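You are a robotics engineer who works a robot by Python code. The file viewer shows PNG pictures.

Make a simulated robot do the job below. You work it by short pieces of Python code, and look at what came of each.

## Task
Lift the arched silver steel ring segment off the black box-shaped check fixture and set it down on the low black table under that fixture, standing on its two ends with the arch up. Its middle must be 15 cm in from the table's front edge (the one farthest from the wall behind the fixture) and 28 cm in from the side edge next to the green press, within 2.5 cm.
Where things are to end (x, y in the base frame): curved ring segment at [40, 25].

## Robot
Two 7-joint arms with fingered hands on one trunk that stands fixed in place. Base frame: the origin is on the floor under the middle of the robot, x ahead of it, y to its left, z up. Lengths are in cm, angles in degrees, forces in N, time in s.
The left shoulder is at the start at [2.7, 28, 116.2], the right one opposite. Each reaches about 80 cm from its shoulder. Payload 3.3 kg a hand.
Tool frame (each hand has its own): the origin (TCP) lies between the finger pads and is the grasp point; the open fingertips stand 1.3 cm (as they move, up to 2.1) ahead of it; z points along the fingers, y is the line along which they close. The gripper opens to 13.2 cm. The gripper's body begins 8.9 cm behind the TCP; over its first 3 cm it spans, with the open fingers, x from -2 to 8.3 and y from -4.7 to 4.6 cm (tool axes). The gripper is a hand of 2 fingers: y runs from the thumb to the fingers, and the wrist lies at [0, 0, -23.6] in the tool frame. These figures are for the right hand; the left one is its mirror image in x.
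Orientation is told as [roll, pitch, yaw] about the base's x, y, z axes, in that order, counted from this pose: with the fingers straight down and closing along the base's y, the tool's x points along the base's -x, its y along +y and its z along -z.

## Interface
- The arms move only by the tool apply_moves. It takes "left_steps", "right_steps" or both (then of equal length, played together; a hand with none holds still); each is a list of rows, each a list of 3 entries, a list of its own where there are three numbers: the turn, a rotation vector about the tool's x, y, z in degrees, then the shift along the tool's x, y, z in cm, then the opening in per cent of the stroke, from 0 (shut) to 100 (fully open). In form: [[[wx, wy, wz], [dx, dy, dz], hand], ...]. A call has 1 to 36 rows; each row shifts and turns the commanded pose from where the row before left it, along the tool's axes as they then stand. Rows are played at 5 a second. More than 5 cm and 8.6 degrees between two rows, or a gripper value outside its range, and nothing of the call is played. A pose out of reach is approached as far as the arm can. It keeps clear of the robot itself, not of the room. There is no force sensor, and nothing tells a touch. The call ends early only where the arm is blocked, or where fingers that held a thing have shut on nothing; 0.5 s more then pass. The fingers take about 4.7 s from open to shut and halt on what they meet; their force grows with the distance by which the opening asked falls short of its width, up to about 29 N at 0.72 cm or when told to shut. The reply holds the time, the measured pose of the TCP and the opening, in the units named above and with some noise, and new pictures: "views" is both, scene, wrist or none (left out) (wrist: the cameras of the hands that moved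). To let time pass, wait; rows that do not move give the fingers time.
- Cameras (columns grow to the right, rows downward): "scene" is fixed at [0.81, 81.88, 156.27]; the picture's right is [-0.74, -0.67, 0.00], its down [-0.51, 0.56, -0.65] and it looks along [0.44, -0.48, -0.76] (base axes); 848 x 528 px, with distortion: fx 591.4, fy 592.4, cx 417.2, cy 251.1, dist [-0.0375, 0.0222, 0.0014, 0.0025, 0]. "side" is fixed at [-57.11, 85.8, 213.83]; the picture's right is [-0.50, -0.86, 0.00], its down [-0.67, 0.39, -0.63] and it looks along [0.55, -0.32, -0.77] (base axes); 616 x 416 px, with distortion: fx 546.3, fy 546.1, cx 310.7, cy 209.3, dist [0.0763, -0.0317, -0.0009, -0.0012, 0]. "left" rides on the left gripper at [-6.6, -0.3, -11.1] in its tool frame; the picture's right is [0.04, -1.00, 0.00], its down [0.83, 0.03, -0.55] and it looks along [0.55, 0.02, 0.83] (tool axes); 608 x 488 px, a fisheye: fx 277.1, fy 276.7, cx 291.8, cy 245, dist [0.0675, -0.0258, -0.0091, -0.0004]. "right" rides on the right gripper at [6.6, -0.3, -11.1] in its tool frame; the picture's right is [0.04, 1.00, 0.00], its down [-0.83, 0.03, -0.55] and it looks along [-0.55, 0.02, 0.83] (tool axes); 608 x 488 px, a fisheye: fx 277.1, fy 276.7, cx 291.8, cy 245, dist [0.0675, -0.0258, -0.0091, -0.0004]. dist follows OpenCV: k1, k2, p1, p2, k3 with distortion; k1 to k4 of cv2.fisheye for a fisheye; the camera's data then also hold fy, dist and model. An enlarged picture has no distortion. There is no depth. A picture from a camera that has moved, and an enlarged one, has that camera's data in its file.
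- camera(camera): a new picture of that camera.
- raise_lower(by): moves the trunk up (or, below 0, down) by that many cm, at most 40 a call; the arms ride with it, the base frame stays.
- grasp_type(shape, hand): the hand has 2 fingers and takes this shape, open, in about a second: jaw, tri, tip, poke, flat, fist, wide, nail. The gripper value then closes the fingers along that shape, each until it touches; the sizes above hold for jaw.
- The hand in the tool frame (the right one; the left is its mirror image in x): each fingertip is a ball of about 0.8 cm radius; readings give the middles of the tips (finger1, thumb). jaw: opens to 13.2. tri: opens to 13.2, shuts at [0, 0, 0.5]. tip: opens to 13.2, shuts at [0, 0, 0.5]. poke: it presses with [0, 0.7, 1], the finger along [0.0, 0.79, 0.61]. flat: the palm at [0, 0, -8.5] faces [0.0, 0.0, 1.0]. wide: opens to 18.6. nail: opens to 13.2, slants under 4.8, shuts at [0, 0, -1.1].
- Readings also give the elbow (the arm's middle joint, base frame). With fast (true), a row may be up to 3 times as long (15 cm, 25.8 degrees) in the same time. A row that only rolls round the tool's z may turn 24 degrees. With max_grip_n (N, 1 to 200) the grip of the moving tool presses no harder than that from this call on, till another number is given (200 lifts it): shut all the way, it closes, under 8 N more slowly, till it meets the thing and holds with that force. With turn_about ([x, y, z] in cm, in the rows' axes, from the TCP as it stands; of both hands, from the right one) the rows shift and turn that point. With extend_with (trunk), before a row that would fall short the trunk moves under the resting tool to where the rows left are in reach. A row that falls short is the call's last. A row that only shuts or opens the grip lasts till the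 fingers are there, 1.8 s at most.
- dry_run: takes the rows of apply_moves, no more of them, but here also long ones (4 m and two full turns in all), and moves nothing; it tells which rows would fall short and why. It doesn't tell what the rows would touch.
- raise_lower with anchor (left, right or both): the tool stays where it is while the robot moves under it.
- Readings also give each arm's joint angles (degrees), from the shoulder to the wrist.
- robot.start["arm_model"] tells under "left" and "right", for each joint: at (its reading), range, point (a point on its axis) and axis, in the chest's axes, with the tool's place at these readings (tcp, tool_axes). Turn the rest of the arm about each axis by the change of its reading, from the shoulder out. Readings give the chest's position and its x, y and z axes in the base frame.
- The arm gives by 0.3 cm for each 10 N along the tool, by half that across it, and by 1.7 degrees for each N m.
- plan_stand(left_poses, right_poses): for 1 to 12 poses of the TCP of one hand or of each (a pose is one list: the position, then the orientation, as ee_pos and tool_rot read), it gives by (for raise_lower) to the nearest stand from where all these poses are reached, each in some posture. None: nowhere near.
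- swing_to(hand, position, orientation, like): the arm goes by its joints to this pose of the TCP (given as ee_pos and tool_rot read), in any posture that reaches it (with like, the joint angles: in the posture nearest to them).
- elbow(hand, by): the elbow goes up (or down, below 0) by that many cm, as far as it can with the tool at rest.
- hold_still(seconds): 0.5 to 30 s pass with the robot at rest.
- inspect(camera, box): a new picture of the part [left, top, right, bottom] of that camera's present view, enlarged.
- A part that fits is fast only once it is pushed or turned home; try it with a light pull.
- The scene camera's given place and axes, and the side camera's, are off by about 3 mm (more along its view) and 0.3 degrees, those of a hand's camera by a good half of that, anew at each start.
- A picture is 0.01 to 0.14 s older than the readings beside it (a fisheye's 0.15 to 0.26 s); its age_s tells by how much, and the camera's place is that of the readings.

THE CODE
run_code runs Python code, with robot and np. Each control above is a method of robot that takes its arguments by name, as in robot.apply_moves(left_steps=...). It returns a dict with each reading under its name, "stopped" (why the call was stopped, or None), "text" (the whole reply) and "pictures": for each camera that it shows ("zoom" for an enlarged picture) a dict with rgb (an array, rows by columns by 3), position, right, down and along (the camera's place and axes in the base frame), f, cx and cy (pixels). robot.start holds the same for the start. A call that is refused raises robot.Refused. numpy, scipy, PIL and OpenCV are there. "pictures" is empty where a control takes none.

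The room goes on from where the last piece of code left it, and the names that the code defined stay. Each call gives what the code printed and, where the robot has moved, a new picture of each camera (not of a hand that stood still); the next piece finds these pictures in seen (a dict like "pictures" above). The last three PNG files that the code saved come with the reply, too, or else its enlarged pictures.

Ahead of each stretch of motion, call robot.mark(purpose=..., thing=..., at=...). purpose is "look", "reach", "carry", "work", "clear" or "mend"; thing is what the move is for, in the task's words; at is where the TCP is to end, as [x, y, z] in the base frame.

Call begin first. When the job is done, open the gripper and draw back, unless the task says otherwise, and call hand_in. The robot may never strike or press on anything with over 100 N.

Request:
begin()

```text
The code runs in /workdir/runs/start0.
time: 0.0
left_ee_pos: [21.18, 27.43, 118.0]
left_tool_rot: [-0.1, -0.1, 0.0]
left_gripper_width: 13.2
left_shape: jaw
left_fingertips: [[-0.03, 7.38, 0.47], [-0.05, -7.49, 0.52]]
left_joint angles: [1.2, 146.7, 57.3, 120.4, -83.6, 71.8, -111.7]
left_elbow: [4.47, 41.79, 142.05]
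right_ee_pos: [28.42, 2.47, 120.96]
right_tool_rot: [0.0, 0.0, 0.1]
right_gripper_width: 13.19
right_shape: jaw
right_fingertips: [[0.01, 7.44, 0.55], [-0.02, -7.36, 0.43]]
right_joint angles: [169.2, -15.1, -131.0, 71.7, -3.1, 88.5, 137.6]
right_elbow: [10.6, -18.55, 142.7]
trunk travel left (down, up): [-44.4, 31.7]
chest position: [0.98, 0.13, 116.32]
chest axes: [[0.9993, -0.0001, -0.0373], [0.0, 1.0, -0.0015], [0.0373, 0.0015, 0.9993]]
at 0 s; pictures: scene, right, left, side
```

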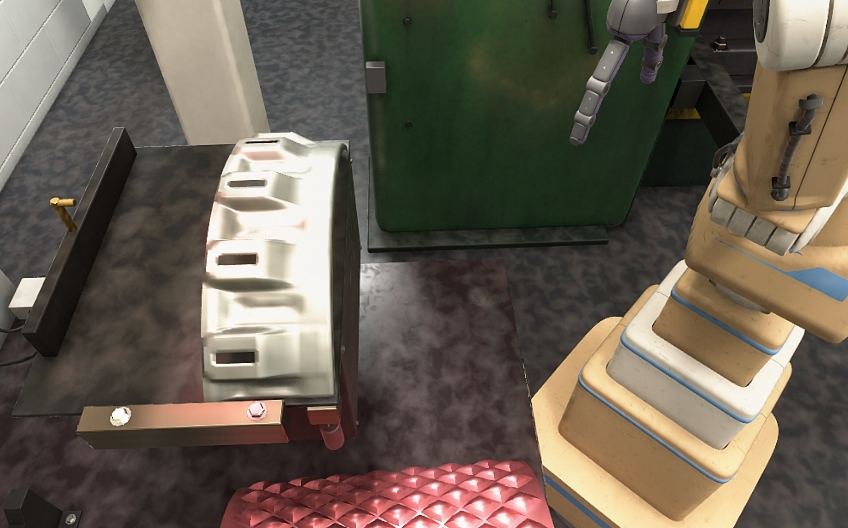

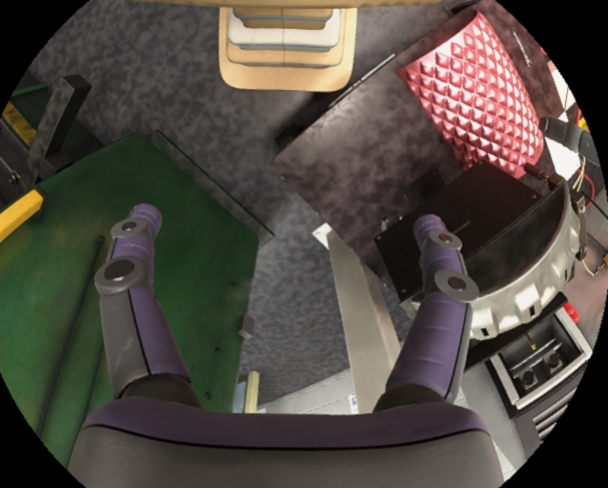

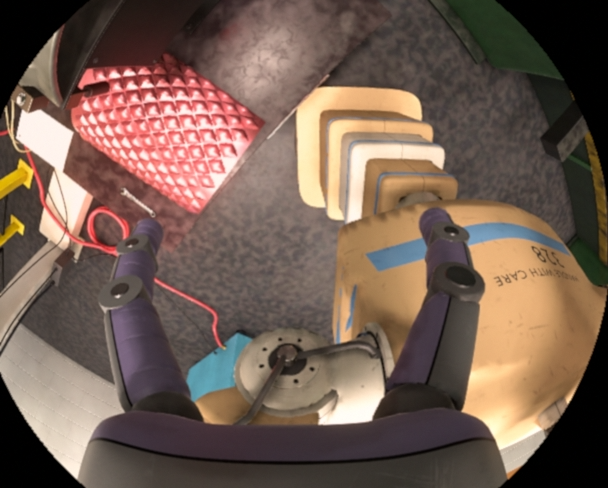

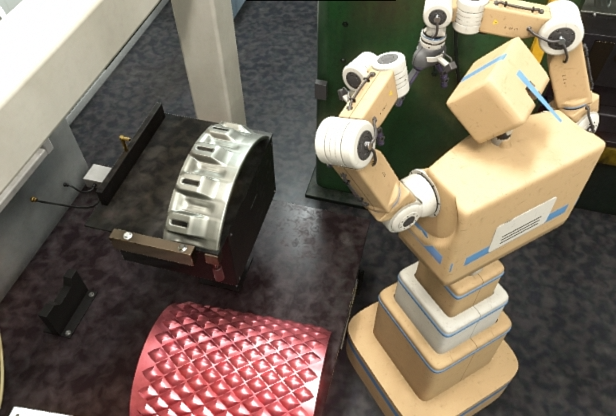

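```python
import numpy as np, cv2, json
from PIL import Image
S=robot.start
print(S.keys())
for k,v in S['pictures'].items():
    print(k,{a:(b if a!='rgb' else b.shape) for a,b in v.items()})
print(S['arm_model'])
print(S['text'])
import os; print(os.listdir('.'))
for k,v in S['pictures'].items():
    Image.fromarray(v['rgb']).resize((v['rgb'].shape[1]*2,v['rgb'].shape[0]*2),Image.LANCZOS).save(f's_{k}.png')
```

```text
dict_keys(['stopped', 'text', 'time', 'left_ee_pos', 'left_tool_rot', 'left_gripper_width', 'left_shape', 'left_fingertips', 'left_joint angles', 'left_elbow', 'right_ee_pos', 'right_tool_rot', 'right_gripper_width', 'right_shape', 'right_fingertips', 'right_joint angles', 'right_elbow', 'trunk travel left (down, up)', 'chest position', 'chest axes', 'pictures', 'arm_model'])
scene {'position': array([  0.81,  81.88, 156.27]), 'right': array([-0.7381, -0.6747,  0.    ]), 'down': array([-0.5144,  0.5628, -0.6471]), 'along': array([ 0.4366, -0.4776, -0.7624]), 'f': 591.4, 'cx': 417.2, 'cy': 251.1, 'fy': 592.4, 'dist': array([-0.0375,  0.0222,  0.0014,  0.0025,  0.    ]), 'model': 'radial', 'age_s': 0.034, 'rgb': (528, 848, 3)}
right {'position': array([ 21.84,   2.2 , 132.16]), 'right': array([-0.0412,  0.9992, -0.0021]), 'down': array([0.8341, 0.0356, 0.5504]), 'along': array([ 0.55  ,  0.021 , -0.8348]), 'f': 277.1, 'cx': 291.8, 'cy': 245.0, 'fy': 276.7, 'dist': array([ 0.0675, -0.0258, -0.0091, -0.0004]), 'model': 'fisheye', 'age_s': 0.236, 'rgb': (488, 608, 3)}
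left {'position': array([ 27.88,  27.27, 129.09]), 'right': array([-0.0403, -0.9992,  0.0032]), 'down': array([-0.833 ,  0.0354,  0.5522]), 'along': array([-0.5518,  0.0196, -0.8337]), 'f': 277.1, 'cx': 291.8, 'cy': 245.0, 'fy': 276.7, 'dist': array([ 0.0675, -0.0258, -0.0091, -0.0004]), 'model': 'fisheye', 'age_s': 0.235, 'rgb': (488, 608, 3)}
side {'position': array([-57.11,  85.8 , 213.83]), 'right': array([-0.5034, -0.864 ,  0.    ]), 'down': array([-0.6689,  0.3897, -0.633 ]), 'along': array([ 0.5469, -0.3187, -0.7741]), 'f': 546.3, 'cx': 310.7, 'cy': 209.3, 'fy': 546.1, 'dist': array([ 0.0763, -0.0317, -0.0009, -0.0012,  0.    ]), 'model': 'radial', 'age_s': 0.04, 'rgb': (416, 616, 3)}
{'left': {'at': [1.21, 146.67, 57.28, 120.44, -83.64, 71.79, -111.68], 'range': [[-66.0, 170.0], [-23.0, 147.0], [-147.0, 147.0], [2.0, 144.0], [-84.0, 84.0], [-115.0, 115.0], [-172.0, 172.0]], 'point': [[1.76, 21.24, 0.12], [1.76, 27.85, 0.13], [1.59, 32.64, 7.43], [2.7, 41.82, 25.82], [12.65, 24.64, 28.23], [18.98, 27.12, 26.27], [19.2, 27.12, 20.78]], 'axis': [[0.0001, -1.0, -0.0015], [0.9997, 0.0, 0.0231], [0.0193, -0.5483, -0.8361], [0.848, 0.4521, -0.2768], [-0.2517, -0.1162, -0.9608], [-0.3696, 0.929, -0.0155], [-0.0404, 0.0006, 0.9992]], 'slides': [False, False, False, False, False, False, False], 'tcp': [19.93, 27.11, 2.66], 'tool_axes': [[-0.9992, -0.0007, -0.0404], [-0.0006, 1.0, -0.0006], [0.0404, -0.0006, -0.9992]]}, 'right': {'at': [169.17, -15.12, -130.97, 71.71, -3.1, 88.49, 137.63], 'range': [[-66.0, 170.0], [-23.0, 147.0], [-147.0, 147.0], [2.0, 144.0], [-84.0, 84.0], [-115.0, 115.0], [-172.0, 172.0]], 'point': [[1.76, -21.59, 0.05], [1.76, -28.2, 0.05], [3.33, -25.93, 8.33], [8.71, -18.58, 26.79], [21.19, -3.2, 29.61], [25.96, 2.03, 29.61], [26.17, 2.04, 24.12]], 'axis':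 [[0.0001, -1.0, -0.0015], [0.9826, 0.0003, -0.1859], [0.1794, 0.2595, 0.9489], [-0.7737, 0.633, -0.0268], [-0.0203, 0.0174, 0.9996], [-0.7383, 0.6739, -0.0268], [0.0381, 0.0021, -0.9993]], 'slides': [False, False, False, False, False, False, False], 'tcp': [26.86, 2.08, 5.99], 'tool_axes': [[-0.9993, 0.0001, -0.0381], [0.0, 1.0, 0.0021], [0.0381, 0.0021, -0.9993]]}}
time: 0.0
left_ee_pos: [21.18, 27.43, 118.0]
left_tool_rot: [-0.1, -0.1, 0.0]
left_gripper_width: 13.2
left_shape: jaw
left_fingertips: [[-0.03, 7.38, 0.47], [-0.05, -7.49, 0.52]]
left_joint angles: [1.2, 146.7, 57.3, 120.4, -83.6, 71.8, -111.7]
left_elbow: [4.47, 41.79, 142.05]
right_ee_pos: [28.42, 2.47, 120.96]
right_tool_rot: [0.0, 0.0, 0.1]
right_gripper_width: 13.19
right_shape: jaw
right_fingertips: [[0.01, 7.44, 0.55], [-0.02, -7.36, 0.43]]
right_joint angles: [169.2, -15.1, -131.0, 71.7, -3.1, 88.5, 137.6]
right_elbow: [10.6, -18.55, 142.7]
trunk travel left (down, up): [-44.4, 31.7]
chest position: [0.98, 0.13, 116.32]
chest axes: [[0.9993, -0.0001, -0.0373], [0.0, 1.0, -0.0015], [0.0373, 0.0015, 0.9993]]
['now.json', '.link', '.new', '.mark', '.shown', 'printed.txt', 'pics']
at 0 s; pictures: s_right.png, s_left.png, s_side.png
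```

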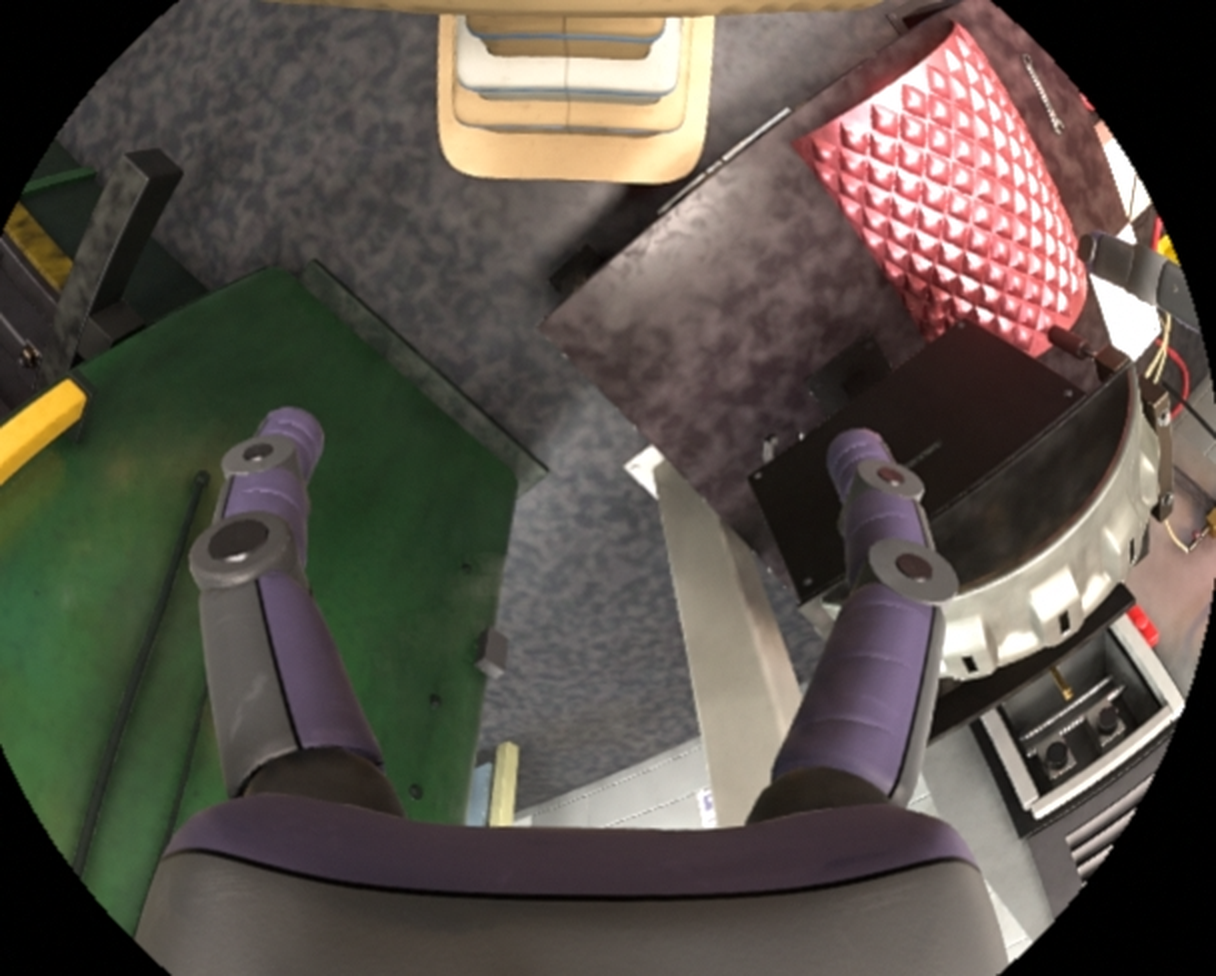

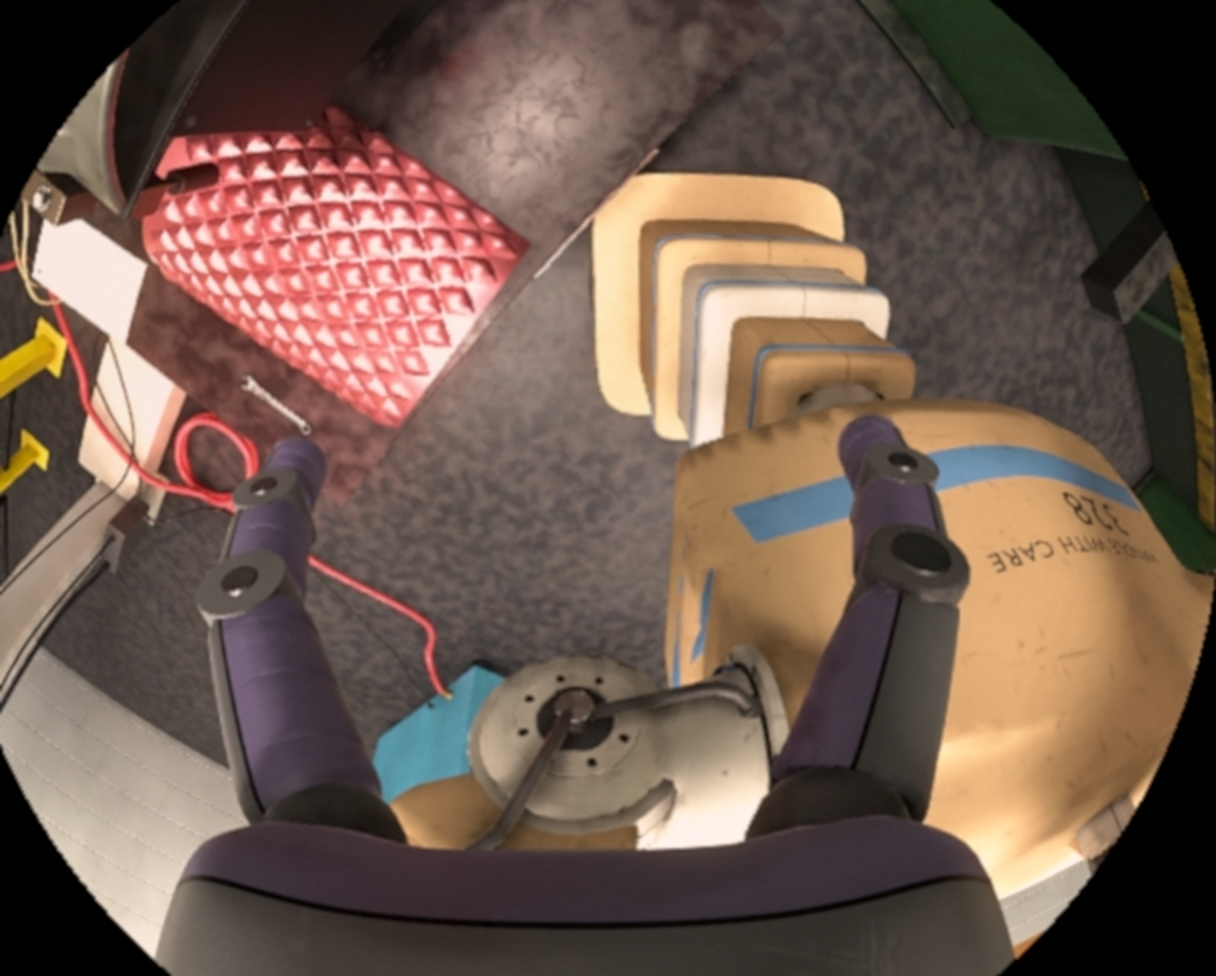

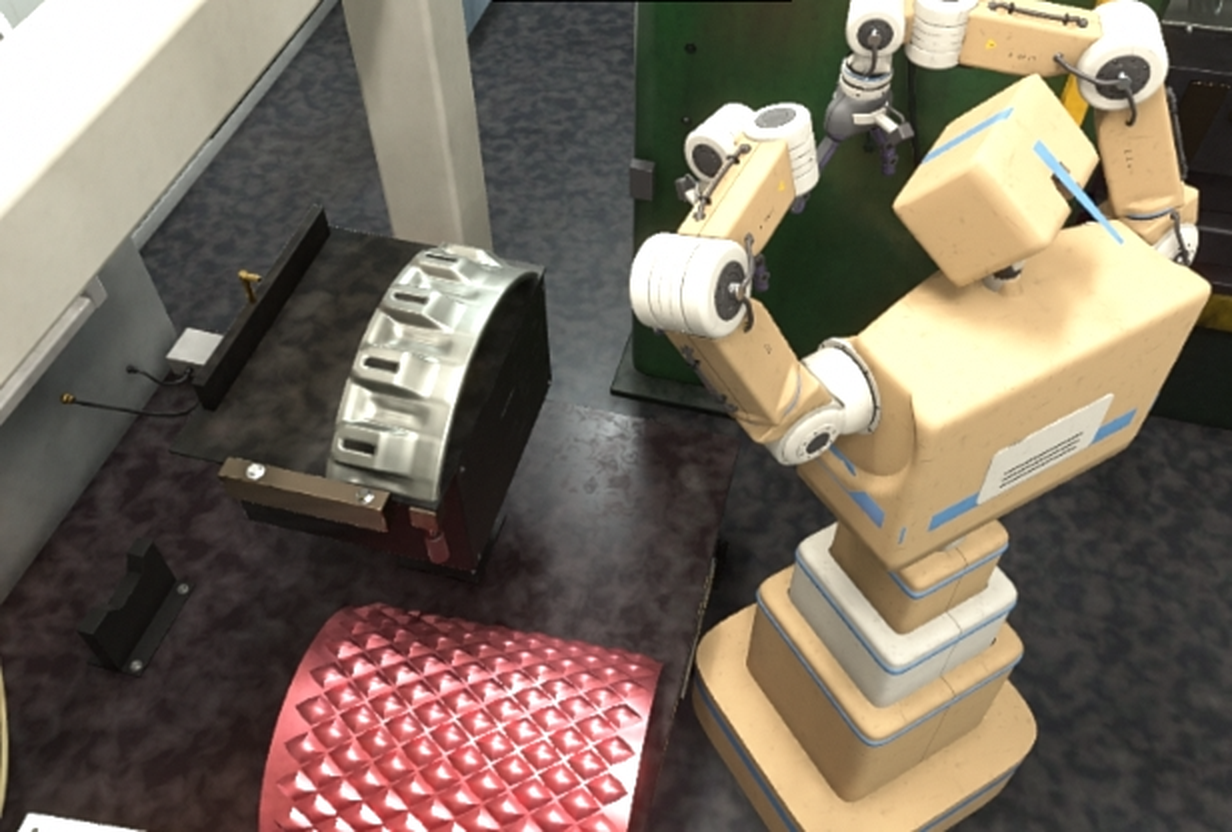

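```python
Z={}
def zoom(cam,box,name):
    r=robot.inspect(camera=cam,box=box)
    p=r['pictures']['zoom']; Z[name]=p
    Image.fromarray(p['rgb']).save(name+'.png')
    print(name,{a:(b if a!='rgb' else b.shape) for a,b in p.items()})
    return p
zoom('scene',[130,110,450,460],'z1')
zoom('side',[130,100,310,300],'z2')
zoom('right',[370,140,608,380],'z3')
```

```text
z1 {'position': array([  0.81,  81.88, 156.27]), 'right': array([-0.7381, -0.6747,  0.    ]), 'down': array([-0.5144,  0.5628, -0.6471]), 'along': array([ 0.4366, -0.4776, -0.7624]), 'f': 880.8, 'cx': 616.5, 'cy': 212.7, 'age_s': 0.034, 'rgb': (527, 848, 3)}
z2 {'position': array([-57.11,  85.8 , 213.83]), 'right': array([-0.5034, -0.864 ,  0.    ]), 'down': array([-0.6689,  0.3897, -0.633 ]), 'along': array([ 0.5469, -0.3187, -0.7741]), 'f': 1141.8, 'cx': 495.7, 'cy': 227.6, 'age_s': 0.04, 'rgb': (417, 616, 3)}
z3 {'position': array([ 21.84,   2.2 , 132.16]), 'right': array([-0.0412,  0.9992, -0.0021]), 'down': array([0.8341, 0.0356, 0.5504]), 'along': array([ 0.55  ,  0.021 , -0.8348]), 'f': 141.8, 'cx': 303.8, 'cy': 303.8, 'age_s': 0.236, 'rgb': (608, 608, 3)}
at 0 s; pictures: z1.png, z2.png, z3.png
```

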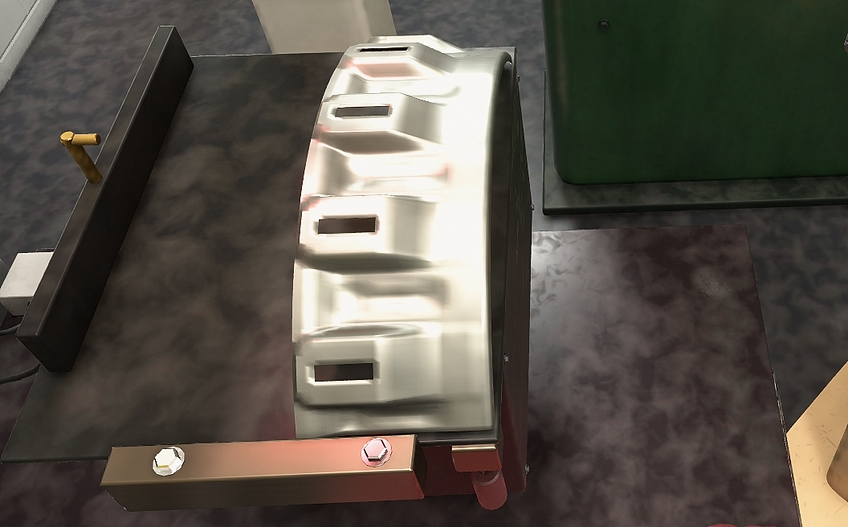

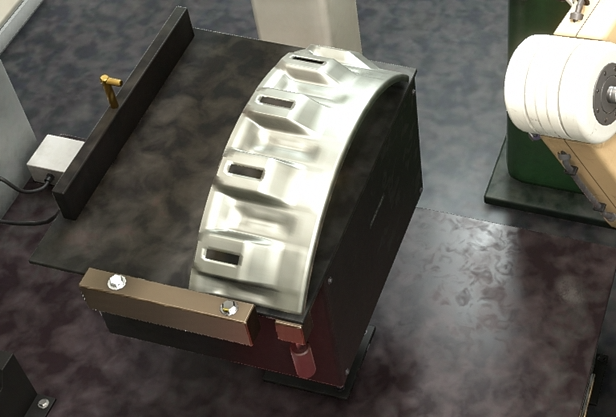

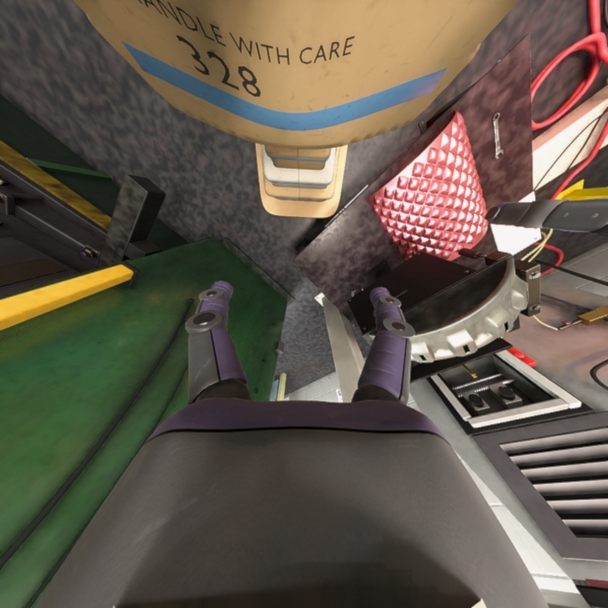

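```python
def ray(p,u,v):
    f=p['f']; fy=p.get('fy',f)
    K=np.array([[f,0,p['cx']],[0,fy,p['cy']],[0,0,1.]])
    pt=np.array([[[u,v]]],float)
    m=p.get('model')
    if m=='fisheye':
        xd=(u-p['cx'])/f; yd=(v-p['cy'])/fy; td=np.hypot(xd,yd); k=p['dist']
        th=np.linspace(0,1.5,3001); tt=th*(1+k[0]*th**2+k[1]*th**4+k[2]*th**6+k[3]*th**8)
        i=np.argmax(tt); t=np.interp(td,tt[:i+1],th[:i+1])
        c=np.array([np.sin(t)*xd/max(td,1e-9),np.sin(t)*yd/max(td,1e-9),np.cos(t)])
    elif m=='radial':
        x=cv2.undistortPoints(pt,K,np.array(p['dist']))[0,0]; c=np.array([x[0],x[1],1])
    else:
        c=np.array([(u-p['cx'])/f,(v-p['cy'])/fy,1])
    d=c[0]*np.array(p['right'])+c[1]*np.array(p['down'])+c[2]*np.array(p['along'])
    return np.array(p['position'],float),d/np.linalg.norm(d)
def proj(p,P):
    P=np.atleast_2d(np.array(P,float))-p['position']
    c=np.stack([P@p['right'],P@p['down'],P@p['along']],1)
    f=p['f']; fy=p.get('fy',f); m=p.get('model')
    if m=='fisheye':
        r=np.hypot(c[:,0],c[:,1]); th=np.arctan2(r,c[:,2]); k=p['dist']
        td=th*(1+k[0]*th**2+k[1]*th**4+k[2]*th**6+k[3]*th**8)
        x=td*c[:,0]/r; y=td*c[:,1]/r
    else:
        x=c[:,0]/c[:,2]; y=c[:,1]/c[:,2]
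        if m=='radial':
            k1,k2,p1,p2,k3=p['dist']; r2=x*x+y*y; s=1+k1*r2+k2*r2*r2+k3*r2**3
            x,y=x*s+2*p1*x*y+p2*(r2+2*x*x), y*s+p1*(r2+2*y*y)+2*p2*x*y
    return np.stack([f*x+p['cx'],fy*y+p['cy']],1)
def tri(*obs):
    A=np.zeros((3,3));b=np.zeros(3);rs=[ray(*o) for o in obs]
    for o,d in rs:
        M=np.eye(3)-np.outer(d,d);A+=M;b+=M@o
    P=np.linalg.solve(A,b)
    return P.round(2),[round(float(np.linalg.norm(np.cross(P-o,d))),2) for o,d in rs]
def onz(p,u,v,z):
    o,d=ray(p,u,v); return (o+d*(z-o[2])/d[2]).round(2)
zoom('scene',[180,320,380,450],'a1')
zoom('scene',[200,115,400,240],'a2')
zoom('side',[150,205,260,280],'b1')
```

```text
a1 {'position': array([  0.81,  81.88, 156.27]), 'right': array([-0.7381, -0.6747,  0.    ]), 'down': array([-0.5144,  0.5628, -0.6471]), 'along': array([ 0.4366, -0.4776, -0.7624]), 'f': 2369.3, 'cx': 979.2, 'cy': -275.8, 'age_s': 0.034, 'rgb': (527, 848, 3)}
a2 {'position': array([  0.81,  81.88, 156.27]), 'right': array([-0.7381, -0.6747,  0.    ]), 'down': array([-0.5144,  0.5628, -0.6471]), 'along': array([ 0.4366, -0.4776, -0.7624]), 'f': 2469.8, 'cx': 918.1, 'cy': 573.1, 'age_s': 0.034, 'rgb': (527, 848, 3)}
b1 {'position': array([-57.11,  85.8 , 213.83]), 'right': array([-0.5034, -0.864 ,  0.    ]), 'down': array([-0.6689,  0.3897, -0.633 ]), 'along': array([ 0.5469, -0.3187, -0.7741]), 'f': 3041.2, 'cx': 892.8, 'cy': 23.8, 'age_s': 0.04, 'rgb': (417, 616, 3)}
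at 0 s; pictures: a1.png, a2.png, b1.png
```

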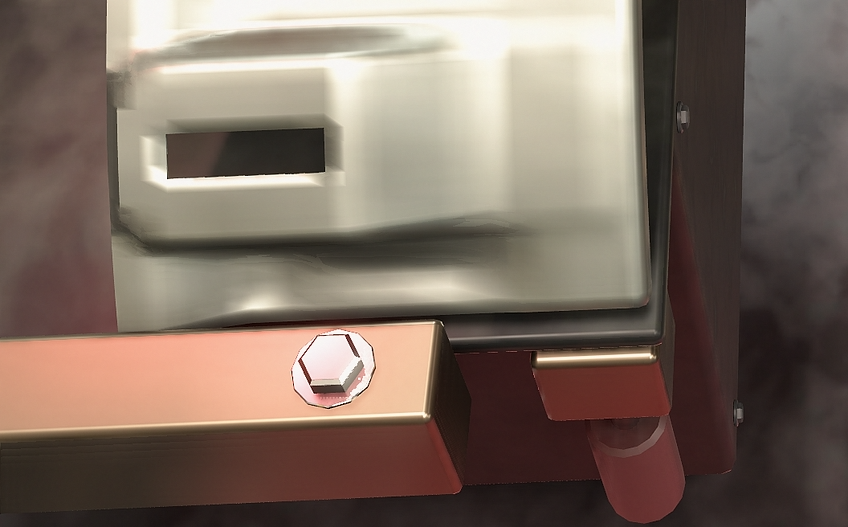

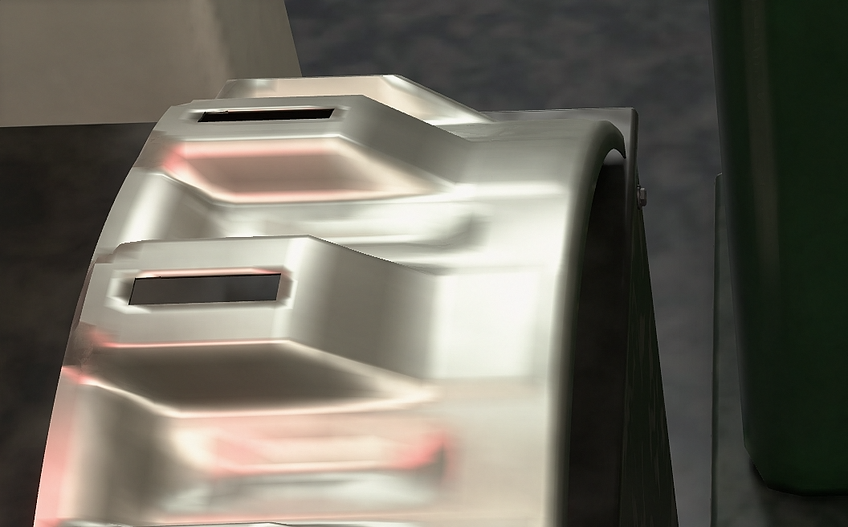

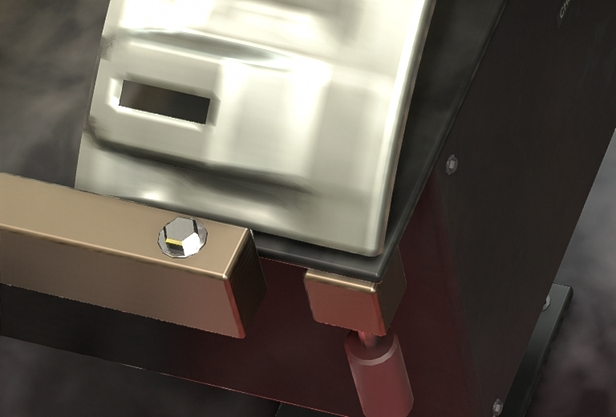

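```python
zoom('side',[180,110,290,185],'b2')
zoom('right',[390,260,500,350],'c1')
zoom('right',[490,160,590,300],'c2')
```

```text
b2 {'position': array([-57.11,  85.8 , 213.83]), 'right': array([-0.5034, -0.864 ,  0.    ]), 'down': array([-0.6689,  0.3897, -0.633 ]), 'along': array([ 0.5469, -0.3187, -0.7741]), 'f': 3044.5, 'cx': 727.6, 'cy': 551.7, 'age_s': 0.04, 'rgb': (417, 616, 3)}
c1 {'position': array([ 21.84,   2.2 , 132.16]), 'right': array([-0.0412,  0.9992, -0.0021]), 'down': array([0.8341, 0.0356, 0.5504]), 'along': array([ 0.55  ,  0.021 , -0.8348]), 'f': 1043.0, 'cx': -383.1, 'cy': 24.2, 'age_s': 0.236, 'rgb': (608, 608, 3)}
c2 {'position': array([ 21.84,   2.2 , 132.16]), 'right': array([-0.0412,  0.9992, -0.0021]), 'down': array([0.8341, 0.0356, 0.5504]), 'along': array([ 0.55  ,  0.021 , -0.8348]), 'f': 608.3, 'cx': -510.3, 'cy': 364.2, 'age_s': 0.236, 'rgb': (608, 608, 3)}
at 0 s; pictures: b2.png, c1.png, c2.png
```

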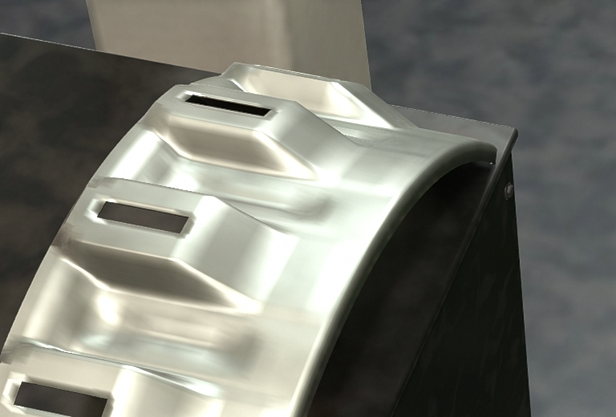

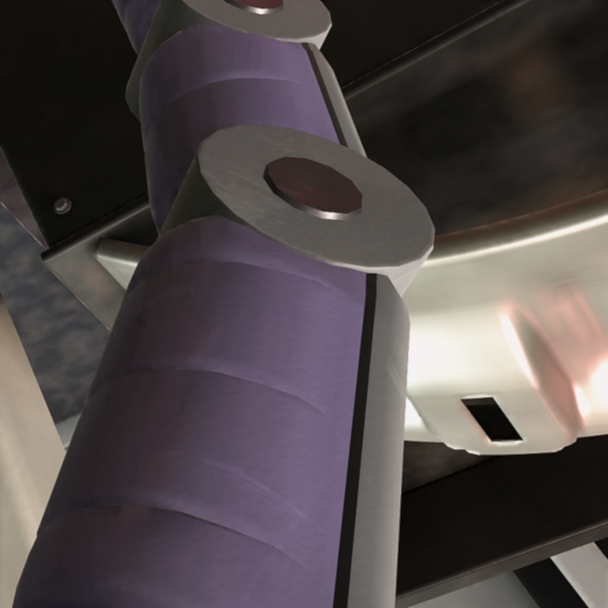

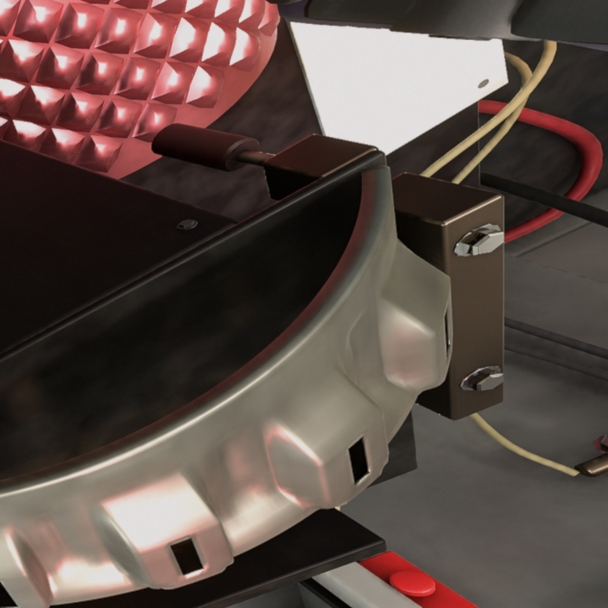

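```python
P=S['pictures']
pts={}
def T(n,*o):
    r=tri(*o); pts[n]=r[0]; print(n,r)
T('seg near front',(Z['a1'],648,304),(Z['b1'],381,255),(Z['c2'],364,170))
T('plate near front',(Z['a1'],661,338),(Z['b1'],381,274),(Z['c2'],384,153))
T('plate far front',(Z['a2'],635,109),(Z['b2'],516,128),(Z['c1'],43,258))
T('seg far front',(Z['a2'],626,157),(Z['b2'],494,163),(Z['c1'],98,243))
T('slot1',(Z['a1'],246,153),(Z['b1'],164,102),(Z['c2'],449,331))
T('slot2',(Z['z1'],347,225),(Z['z2'],245,171),(Z['c2'],359,460))
T('slot3',(Z['a2'],206,289),(Z['b2'],143,218),(Z['c2'],186,556))
T('slot4',(Z['a2'],266,115),(Z['b2'],229,104),(Z['c1'],493,419))
T('bolt',(Z['a1'],333,358),(Z['b1'],182,231),(Z['c2'],490,240))
T('screw near top',(Z['a1'],684,117),(Z['b1'],452,164),(Z['c2'],188,225))
T('screw far top',(Z['a2'],643,196),(Z['b2'],509,191),(Z['c1'],62,206))
T('screw near bottom',(Z['a1'],739,414),(Z['b1'],497,408),(P['right'],481,162))
T('table corner',(Z['z1'],746,225),(P['side'],370,212),(P['right'],270,163))
```

```text
seg near front (array([31.27, 63.92, 88.8 ]), [0.13, 0.06, 0.18])
plate near front (array([30.14, 64.4 , 88.79]), [0.13, 0.02, 0.12])
plate far front (array([65.69, 28.79, 88.94]), [0.06, 0.09, 0.1])
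seg far front (array([63.66, 31.33, 89.18]), [0.14, 0.15, 0.22])
slot1 (array([40.63, 70.39, 95.05]), [0.13, 0.13, 0.01])
slot2 (array([ 47.93,  63.08, 100.78]), [0.14, 0.16, 0.07])
slot3 (array([ 56.12,  54.82, 102.51]), [0.1, 0.1, 0.05])
slot4 (array([ 64.2 ,  46.68, 100.23]), [0.03, 0.06, 0.07])
bolt (array([35.09, 72.21, 92.05]), [0.15, 0.16, 0.09])
screw near top (array([36.69, 57.74, 86.  ]), [0.14, 0.13, 0.1])
screw far top (array([63.89, 30.39, 86.19]), [0.08, 0.11, 0.06])
screw near bottom (array([36.61, 57.77, 62.22]), [0.15, 0.16, 0.03])
table corner (array([49.34, -3.91, 41.92]), [1.33, 1.57, 0.55])
at 0 s; pictures: none, as the robot has not moved
```

```python
A_=np.array([1,-1,0])/2**.5; B_=np.array([1,1,0])/2**.5; Zv=np.array([0,0,1.])
def loc(p): p=np.array(p,float); return np.array([p@A_,p@B_,p[2]]).round(2)
def glob(a,b,z): return a*A_+b*B_+z*Zv
for k,v in pts.items(): print(k,loc(v))
print('target',loc([40,25,0]))
zoom('scene',[340,230,560,500],'t1')
zoom('side',[220,180,390,360],'t2')
zoom('right',[255,40,450,260],'t3')
```

```text
seg near front [-23.09  67.31  88.8 ]
plate near front [-24.23  66.85  88.79]
plate far front [26.09 66.81 88.94]
seg far front [22.86 67.17 89.18]
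slot1 [-21.04  78.5   95.05]
slot2 [-10.71  78.5  100.78]
slot3 [  0.92  78.45 102.51]
slot4 [ 12.39  78.4  100.23]
bolt [-26.25  75.87  92.05]
screw near top [-14.88  66.77  86.  ]
screw far top [23.69 66.67 86.19]
screw near bottom [-14.96  66.74  62.22]
table corner [37.65 32.12 41.92]
target [10.61 45.96  0.  ]
t1 {'position': array([  0.81,  81.88, 156.27]), 'right': array([-0.7381, -0.6747,  0.    ]), 'down': array([-0.5144,  0.5628, -0.6471]), 'along': array([ 0.4366, -0.4776, -0.7624]), 'f': 1150.0, 'cx': 360.5, 'cy': 41.0, 'age_s': 0.034, 'rgb': (527, 848, 3)}
t2 {'position': array([-57.11,  85.8 , 213.83]), 'right': array([-0.5034, -0.864 ,  0.    ]), 'down': array([-0.6689,  0.3897, -0.633 ]), 'along': array([ 0.5469, -0.3187, -0.7741]), 'f': 1271.0, 'cx': 321.0, 'cy': 68.0, 'age_s': 0.04, 'rgb': (417, 616, 3)}
t3 {'position': array([ 21.84,   2.2 , 132.16]), 'right': array([-0.0412,  0.9992, -0.0021]), 'down': array([0.8341, 0.0356, 0.5504]), 'along': array([ 0.55  ,  0.021 , -0.8348]), 'f': 568.5, 'cx': 127.7, 'cy': 574.0, 'age_s': 0.236, 'rgb': (608, 608, 3)}
at 0 s; pictures: t1.png, t2.png, t3.png
```

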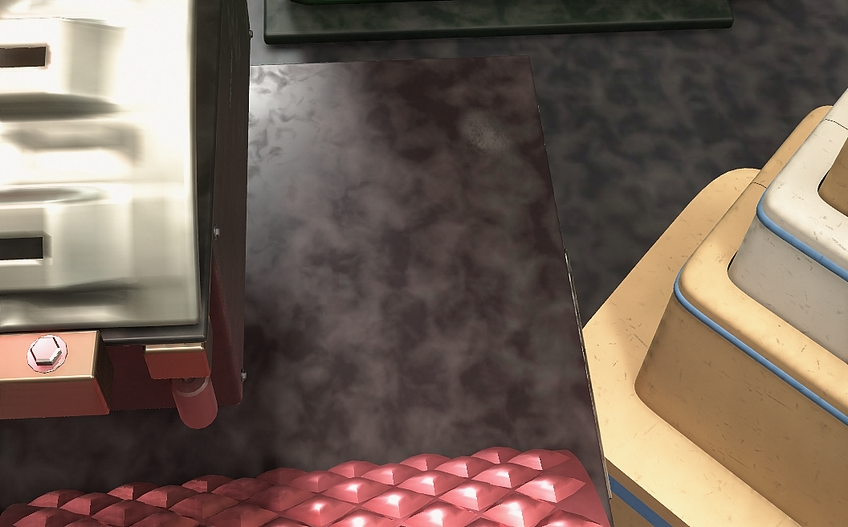

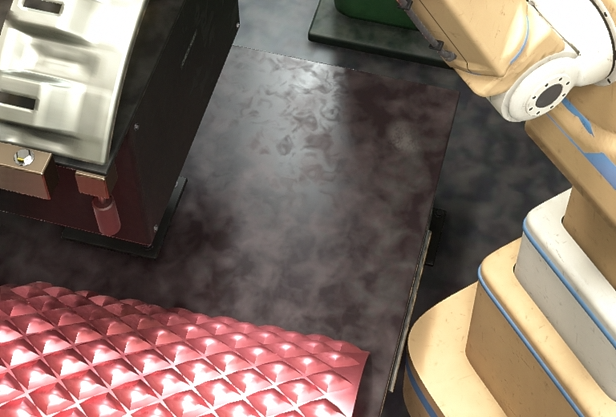

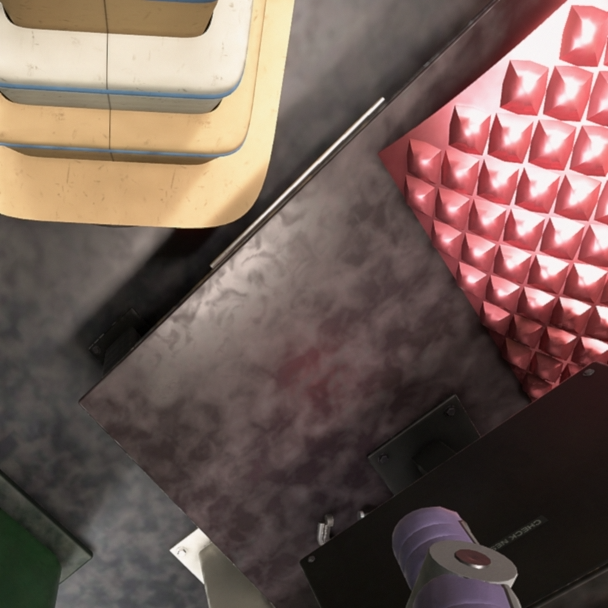

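```python
def T(n,*o):
    r=tri(*o); pts[n]=r[0]; print(n,r,loc(r[0]))
T('table corner',(Z['t1'],529,56),(Z['t2'],459,91),(Z['t3'],80,401))
T('table corner2',(Z['t1'],529,56),(Z['t3'],80,401))
T('foot corner',(Z['t2'],187,178),(Z['t3'],369,456))
zt=pts['table corner'][2]
for n,o in {'red corner':(Z['t3'],380,153),'red back':(Z['t3'],531,402),'foot1':(Z['t3'],369,456),'foot2':(Z['t3'],456,395),'edge':(Z['t3'],270,603),'edge2':(Z['t1'],251,66),'fedge':(Z['t1'],608,510),'fedge2':(Z['t3'],500,3),'thing':(Z['t3'],325,528),'redL':(P['left'],265,122)}.items():
    print(n,loc(onz(*o,zt)))
zoom('right',[360,190,430,250],'u1')
zoom('left',[0,0,130,130],'u2')
zoom('scene',[190,150,370,300],'u3')
```

```text
table corner (array([49.73, -4.59, 39.01]), [0.09, 0.14, 0.07]) [38.41 31.92 39.01]
table corner2 (array([49.7 , -4.64, 39.08]), [0.03, 0.03]) [38.42 31.86 39.08]
foot corner (array([56.98, 44.98, 39.34]), [0.02, 0.02]) [ 8.49 72.1  39.34]
red corner [-13.87  35.65  39.01]
red back [-15.71  81.85  39.01]
foot1 [ 8.46 72.27 39.01]
foot2 [-7.21 72.5  39.01]
edge [39.13 86.78 39.01]
edge2 [38.45 68.57 39.01]
fedge [-20.06  32.19  39.01]
fedge2 [-31.37  32.4   39.01]
thing [21.62 79.35 39.01]
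redL [-14.73  36.1   39.01]
u1 {'position': array([ 21.84,   2.2 , 132.16]), 'right': array([-0.0412,  0.9992, -0.0021]), 'down': array([0.8341, 0.0356, 0.5504]), 'along': array([ 0.55  ,  0.021 , -0.8348]), 'f': 2084.4, 'cx': -522.0, 'cy': 508.4, 'age_s': 0.236, 'rgb': (608, 608, 3)}
u2 {'position': array([ 27.88,  27.27, 129.09]), 'right': array([-0.0403, -0.9992,  0.0032]), 'down': array([-0.833 ,  0.0354,  0.5522]), 'along': array([-0.5518,  0.0196, -0.8337]), 'f': 366.8, 'cx': 786.5, 'cy': 786.5, 'age_s': 0.235, 'rgb': (608, 608, 3)}
u3 {'position': array([  0.81,  81.88, 156.27]), 'right': array([-0.7381, -0.6747,  0.    ]), 'down': array([-0.5144,  0.5628, -0.6471]), 'along': array([ 0.4366, -0.4776, -0.7624]), 'f': 2063.5, 'cx': 906.6, 'cy': 355.5, 'age_s': 0.034, 'rgb': (527, 848, 3)}
at 0 s; pictures: u1.png, u2.png, u3.png
```

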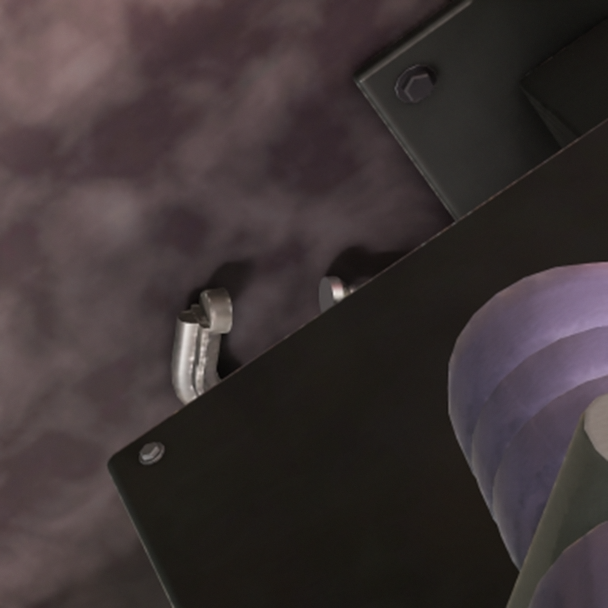

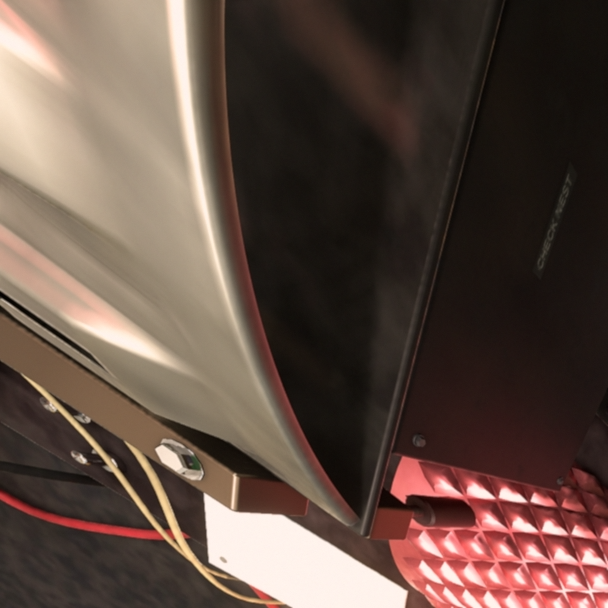

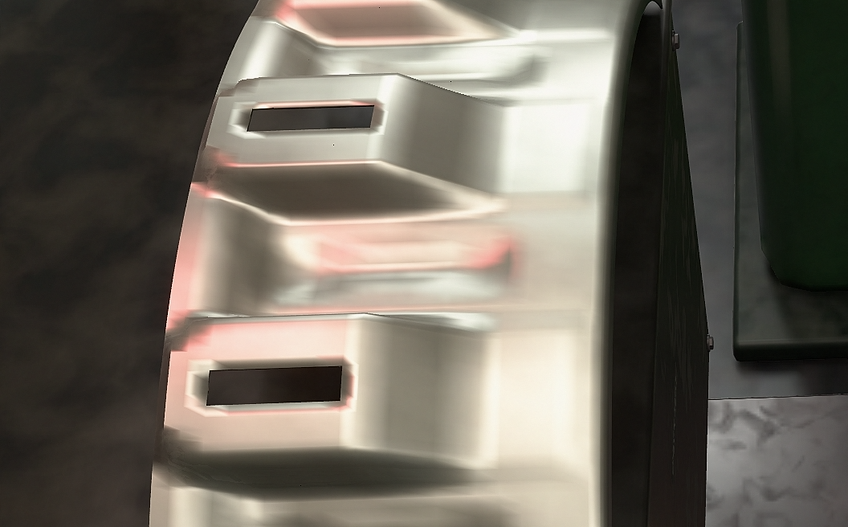

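```python
def onb(p,u,v,b):
    o,d=ray(p,u,v); return loc(o+d*(b-o@B_)/(d@B_))
print('front rim inner (c2)')
rim=[onb(Z['c2'],u,v,67.25) for u,v in [(362,175),(358,205),(346,245),(326,285),(296,323),(260,357),(215,390),(160,423),(100,450),(50,468),(3,481)]]
for r in rim: print(r)
rim2=[onb(Z['u2'],u,v,67.25) for u,v in [(225,5),(228,100),(233,200),(250,290),(278,380),(315,460),(360,522)]]
for r in rim2: print('u2',r)
rim3=[onb(Z['b2'],u,v,67.25) for u,v in [(480,162),(450,170),(425,192),(400,228),(370,283),(340,350),(317,413)]]
for r in rim3: print('b2',r)
def circ(Q):
    Q=np.array(Q); x,y=Q[:,0],Q[:,2]
    s=np.linalg.lstsq(np.c_[2*x,2*y,np.ones(len(x))],x*x+y*y,rcond=None)[0]
    return s[0],s[1],np.sqrt(s[2]+s[0]**2+s[1]**2)
print(circ(rim+[loc(pts['seg far front'])]))
print(circ([loc(pts['slot%d'%i]) for i in (1,2,3,4)]))
T('back near',(Z['a1'],118,331),(Z['b1'],76,188))
T('slot3 back',(Z['a2'],130,305),(Z['b2'],97,218),(Z['c2'],202,567))
T('slot3 front',(Z['a2'],277,300),(Z['b2'],180,233),(Z['c2'],191,538))
zoom('right',[480,280,540,335],'v1')
zoom('scene',[195,160,285,250],'v2')
zoom('side',[165,130,235,200],'v3')
```

```text
front rim inner (c2)
[-22.47  67.25  89.33]
[-20.33  67.25  91.38]
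[-17.49  67.25  93.74]
[-14.58  67.25  95.75]
[-11.61  67.25  97.27]
[-8.72 67.25 98.35]
[-5.57 67.25 99.11]
[-1.98 67.25 99.59]
[ 1.67 67.25 99.55]
[ 4.69 67.25 99.2 ]
[ 7.53 67.25 98.57]
u2 [-1.51 67.25 99.9 ]
u2 [-4.08 67.25 99.68]
u2 [-7.27 67.25 99.34]
u2 [-10.48  67.25  98.45]
u2 [-14.36  67.25  96.77]
u2 [-18.81  67.25  94.01]
u2 [-23.5   67.25  89.65]
b2 [20.6  67.25 91.13]
b2 [15.84 67.25 94.87]
b2 [11.87 67.25 96.87]
b2 [ 7.87 67.25 97.93]
b2 [ 3.07 67.25 98.46]
b2 [-1.74 67.25 98.27]
b2 [-5.52 67.25 97.46]
(np.float64(0.13302803323210208), np.float64(69.76640936744988), np.float64(29.843977547060017))
(np.float64(0.10955975329721568), np.float64(68.91481469392204), np.float64(33.62866347752037))
back near (array([41.21, 75.74, 90.83]), [0.08, 0.08]) [-24.42  82.7   90.83]
slot3 back (array([ 57.31,  56.87, 102.5 ]), [0.11, 0.11, 0.06]) [  0.31  80.74 102.5 ]
slot3 front (array([ 54.04,  53.64, 102.61]), [0.09, 0.09, 0.02]) [  0.28  76.14 102.61]
v1 {'position': array([ 21.84,   2.2 , 132.16]), 'right': array([-0.0412,  0.9992, -0.0021]), 'down': array([0.8341, 0.0356, 0.5504]), 'along': array([ 0.55  ,  0.021 , -0.8348]), 'f': 1336.8, 'cx': -1051.0, 'cy': -95.2, 'age_s': 0.236, 'rgb': (608, 608, 3)}
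v2 {'position': array([  0.81,  81.88, 156.27]), 'right': array([-0.7381, -0.6747,  0.    ]), 'down': array([-0.5144,  0.5628, -0.6471]), 'along': array([ 0.4366, -0.4776, -0.7624]), 'f': 3434.7, 'cx': 1460.5, 'cy': 533.2, 'age_s': 0.034, 'rgb': (527, 848, 3)}
v3 {'position': array([-57.11,  85.8 , 213.83]), 'right': array([-0.5034, -0.864 ,  0.    ]), 'down': array([-0.6689,  0.3897, -0.633 ]), 'along': array([ 0.5469, -0.3187, -0.7741]), 'f': 3262.9, 'cx': 965.6, 'cy': 472.1, 'age_s': 0.04, 'rgb': (417, 616, 3)}
at 0 s; pictures: v1.png, v2.png, v3.png
```

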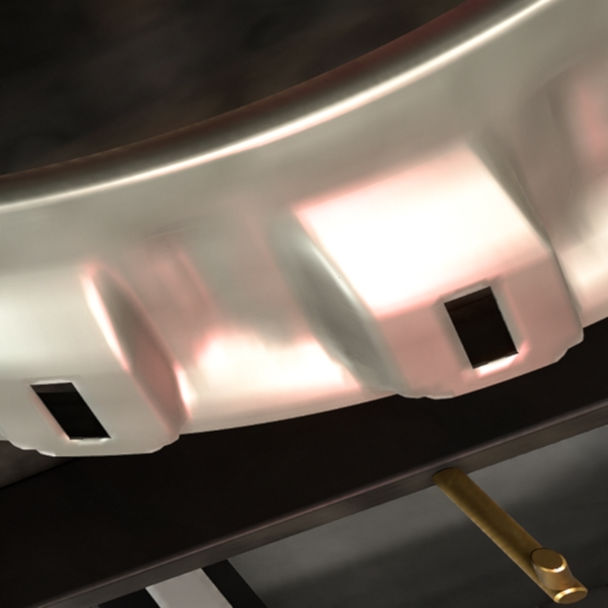

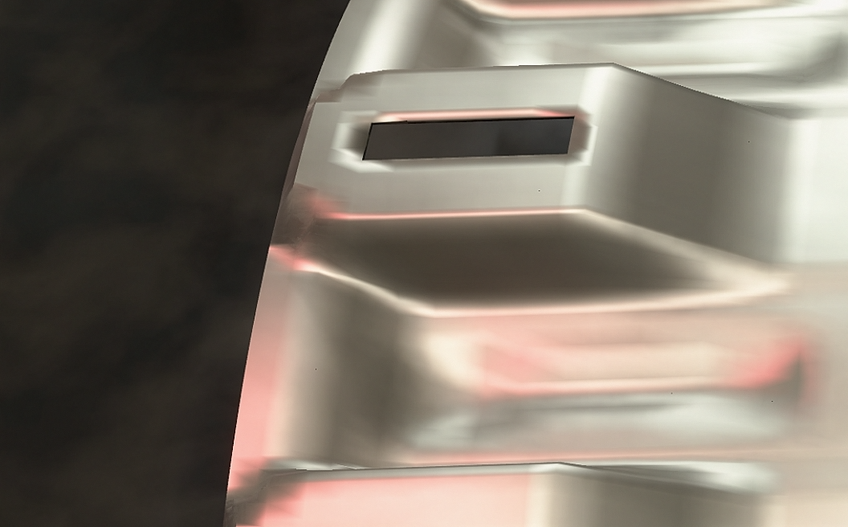

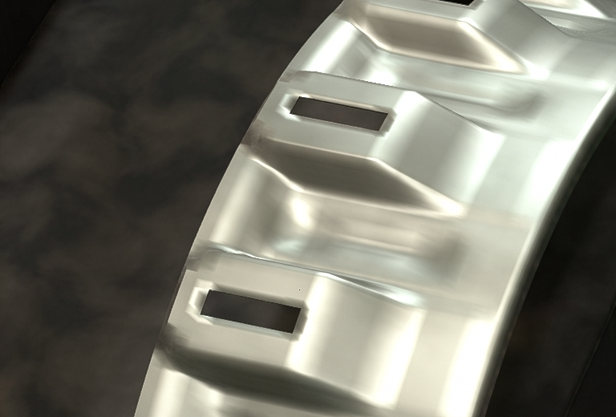

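```python
from scipy.spatial.transform import Rotation as R
R0=np.diag([-1.,1,-1])
def rotm(rpy): return R.from_euler('xyz',rpy,degrees=True).as_matrix()@R0
def rpy(M): return R.from_matrix(M@R0.T).as_euler('xyz',degrees=True)
def ontool(p,u,v,pos,rot,x):
    o,d=ray(p,u,v); M=rotm(rot); o=M.T@(o-np.array(pos)); d=M.T@d
    return (o+d*(x-o[0])/d[0]).round(2)
for n,(u,v),x in [('tip',(147,216),0),('dist',(129,227),1.0),('mid',(119,271),1.2),('base',(150,392),1.2),('tip',(429,227),0),('dist',(445,237),1.0),('mid',(456,283),1.2),('base',(415,396),1.2)]:
    print(n,ontool(P['right'],u,v,S['right_ee_pos'],S['right_tool_rot'],x))
zoom('scene',[550,0,700,150],'h1')
zoom('side',[380,20,470,115],'h2')
zoom('left',[90,200,220,420],'h3')
```

```text
tip [ 0.   -7.84  1.15]
dist [ 1.   -7.11 -1.75]
mid [ 1.2  -5.74 -4.94]
base [ 1.2  -3.02 -8.82]
tip [0.   7.41 1.02]
dist [ 1.    6.69 -1.67]
mid [ 1.2   5.4  -4.99]
base [ 1.2   2.58 -8.73]
h1 {'position': array([  0.81,  81.88, 156.27]), 'right': array([-0.7381, -0.6747,  0.    ]), 'down': array([-0.5144,  0.5628, -0.6471]), 'along': array([ 0.4366, -0.4776, -0.7624]), 'f': 2043.7, 'cx': -298.7, 'cy': 876.5, 'age_s': 0.034, 'rgb': (527, 848, 3)}
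h2 {'position': array([-57.11,  85.8 , 213.83]), 'right': array([-0.5034, -0.864 ,  0.    ]), 'down': array([-0.6689,  0.3897, -0.633 ]), 'along': array([ 0.5469, -0.3187, -0.7741]), 'f': 2425.7, 'cx': -195.7, 'cy': 832.3, 'age_s': 0.04, 'rgb': (417, 616, 3)}
h3 {'position': array([ 27.88,  27.27, 129.09]), 'right': array([-0.0403, -0.9992,  0.0032]), 'down': array([-0.833 ,  0.0354,  0.5522]), 'along': array([-0.5518,  0.0196, -0.8337]), 'f': 563.2, 'cx': 666.0, 'cy': 108.9, 'age_s': 0.235, 'rgb': (608, 608, 3)}
at 0 s; pictures: h1.png, h2.png, h3.png
```

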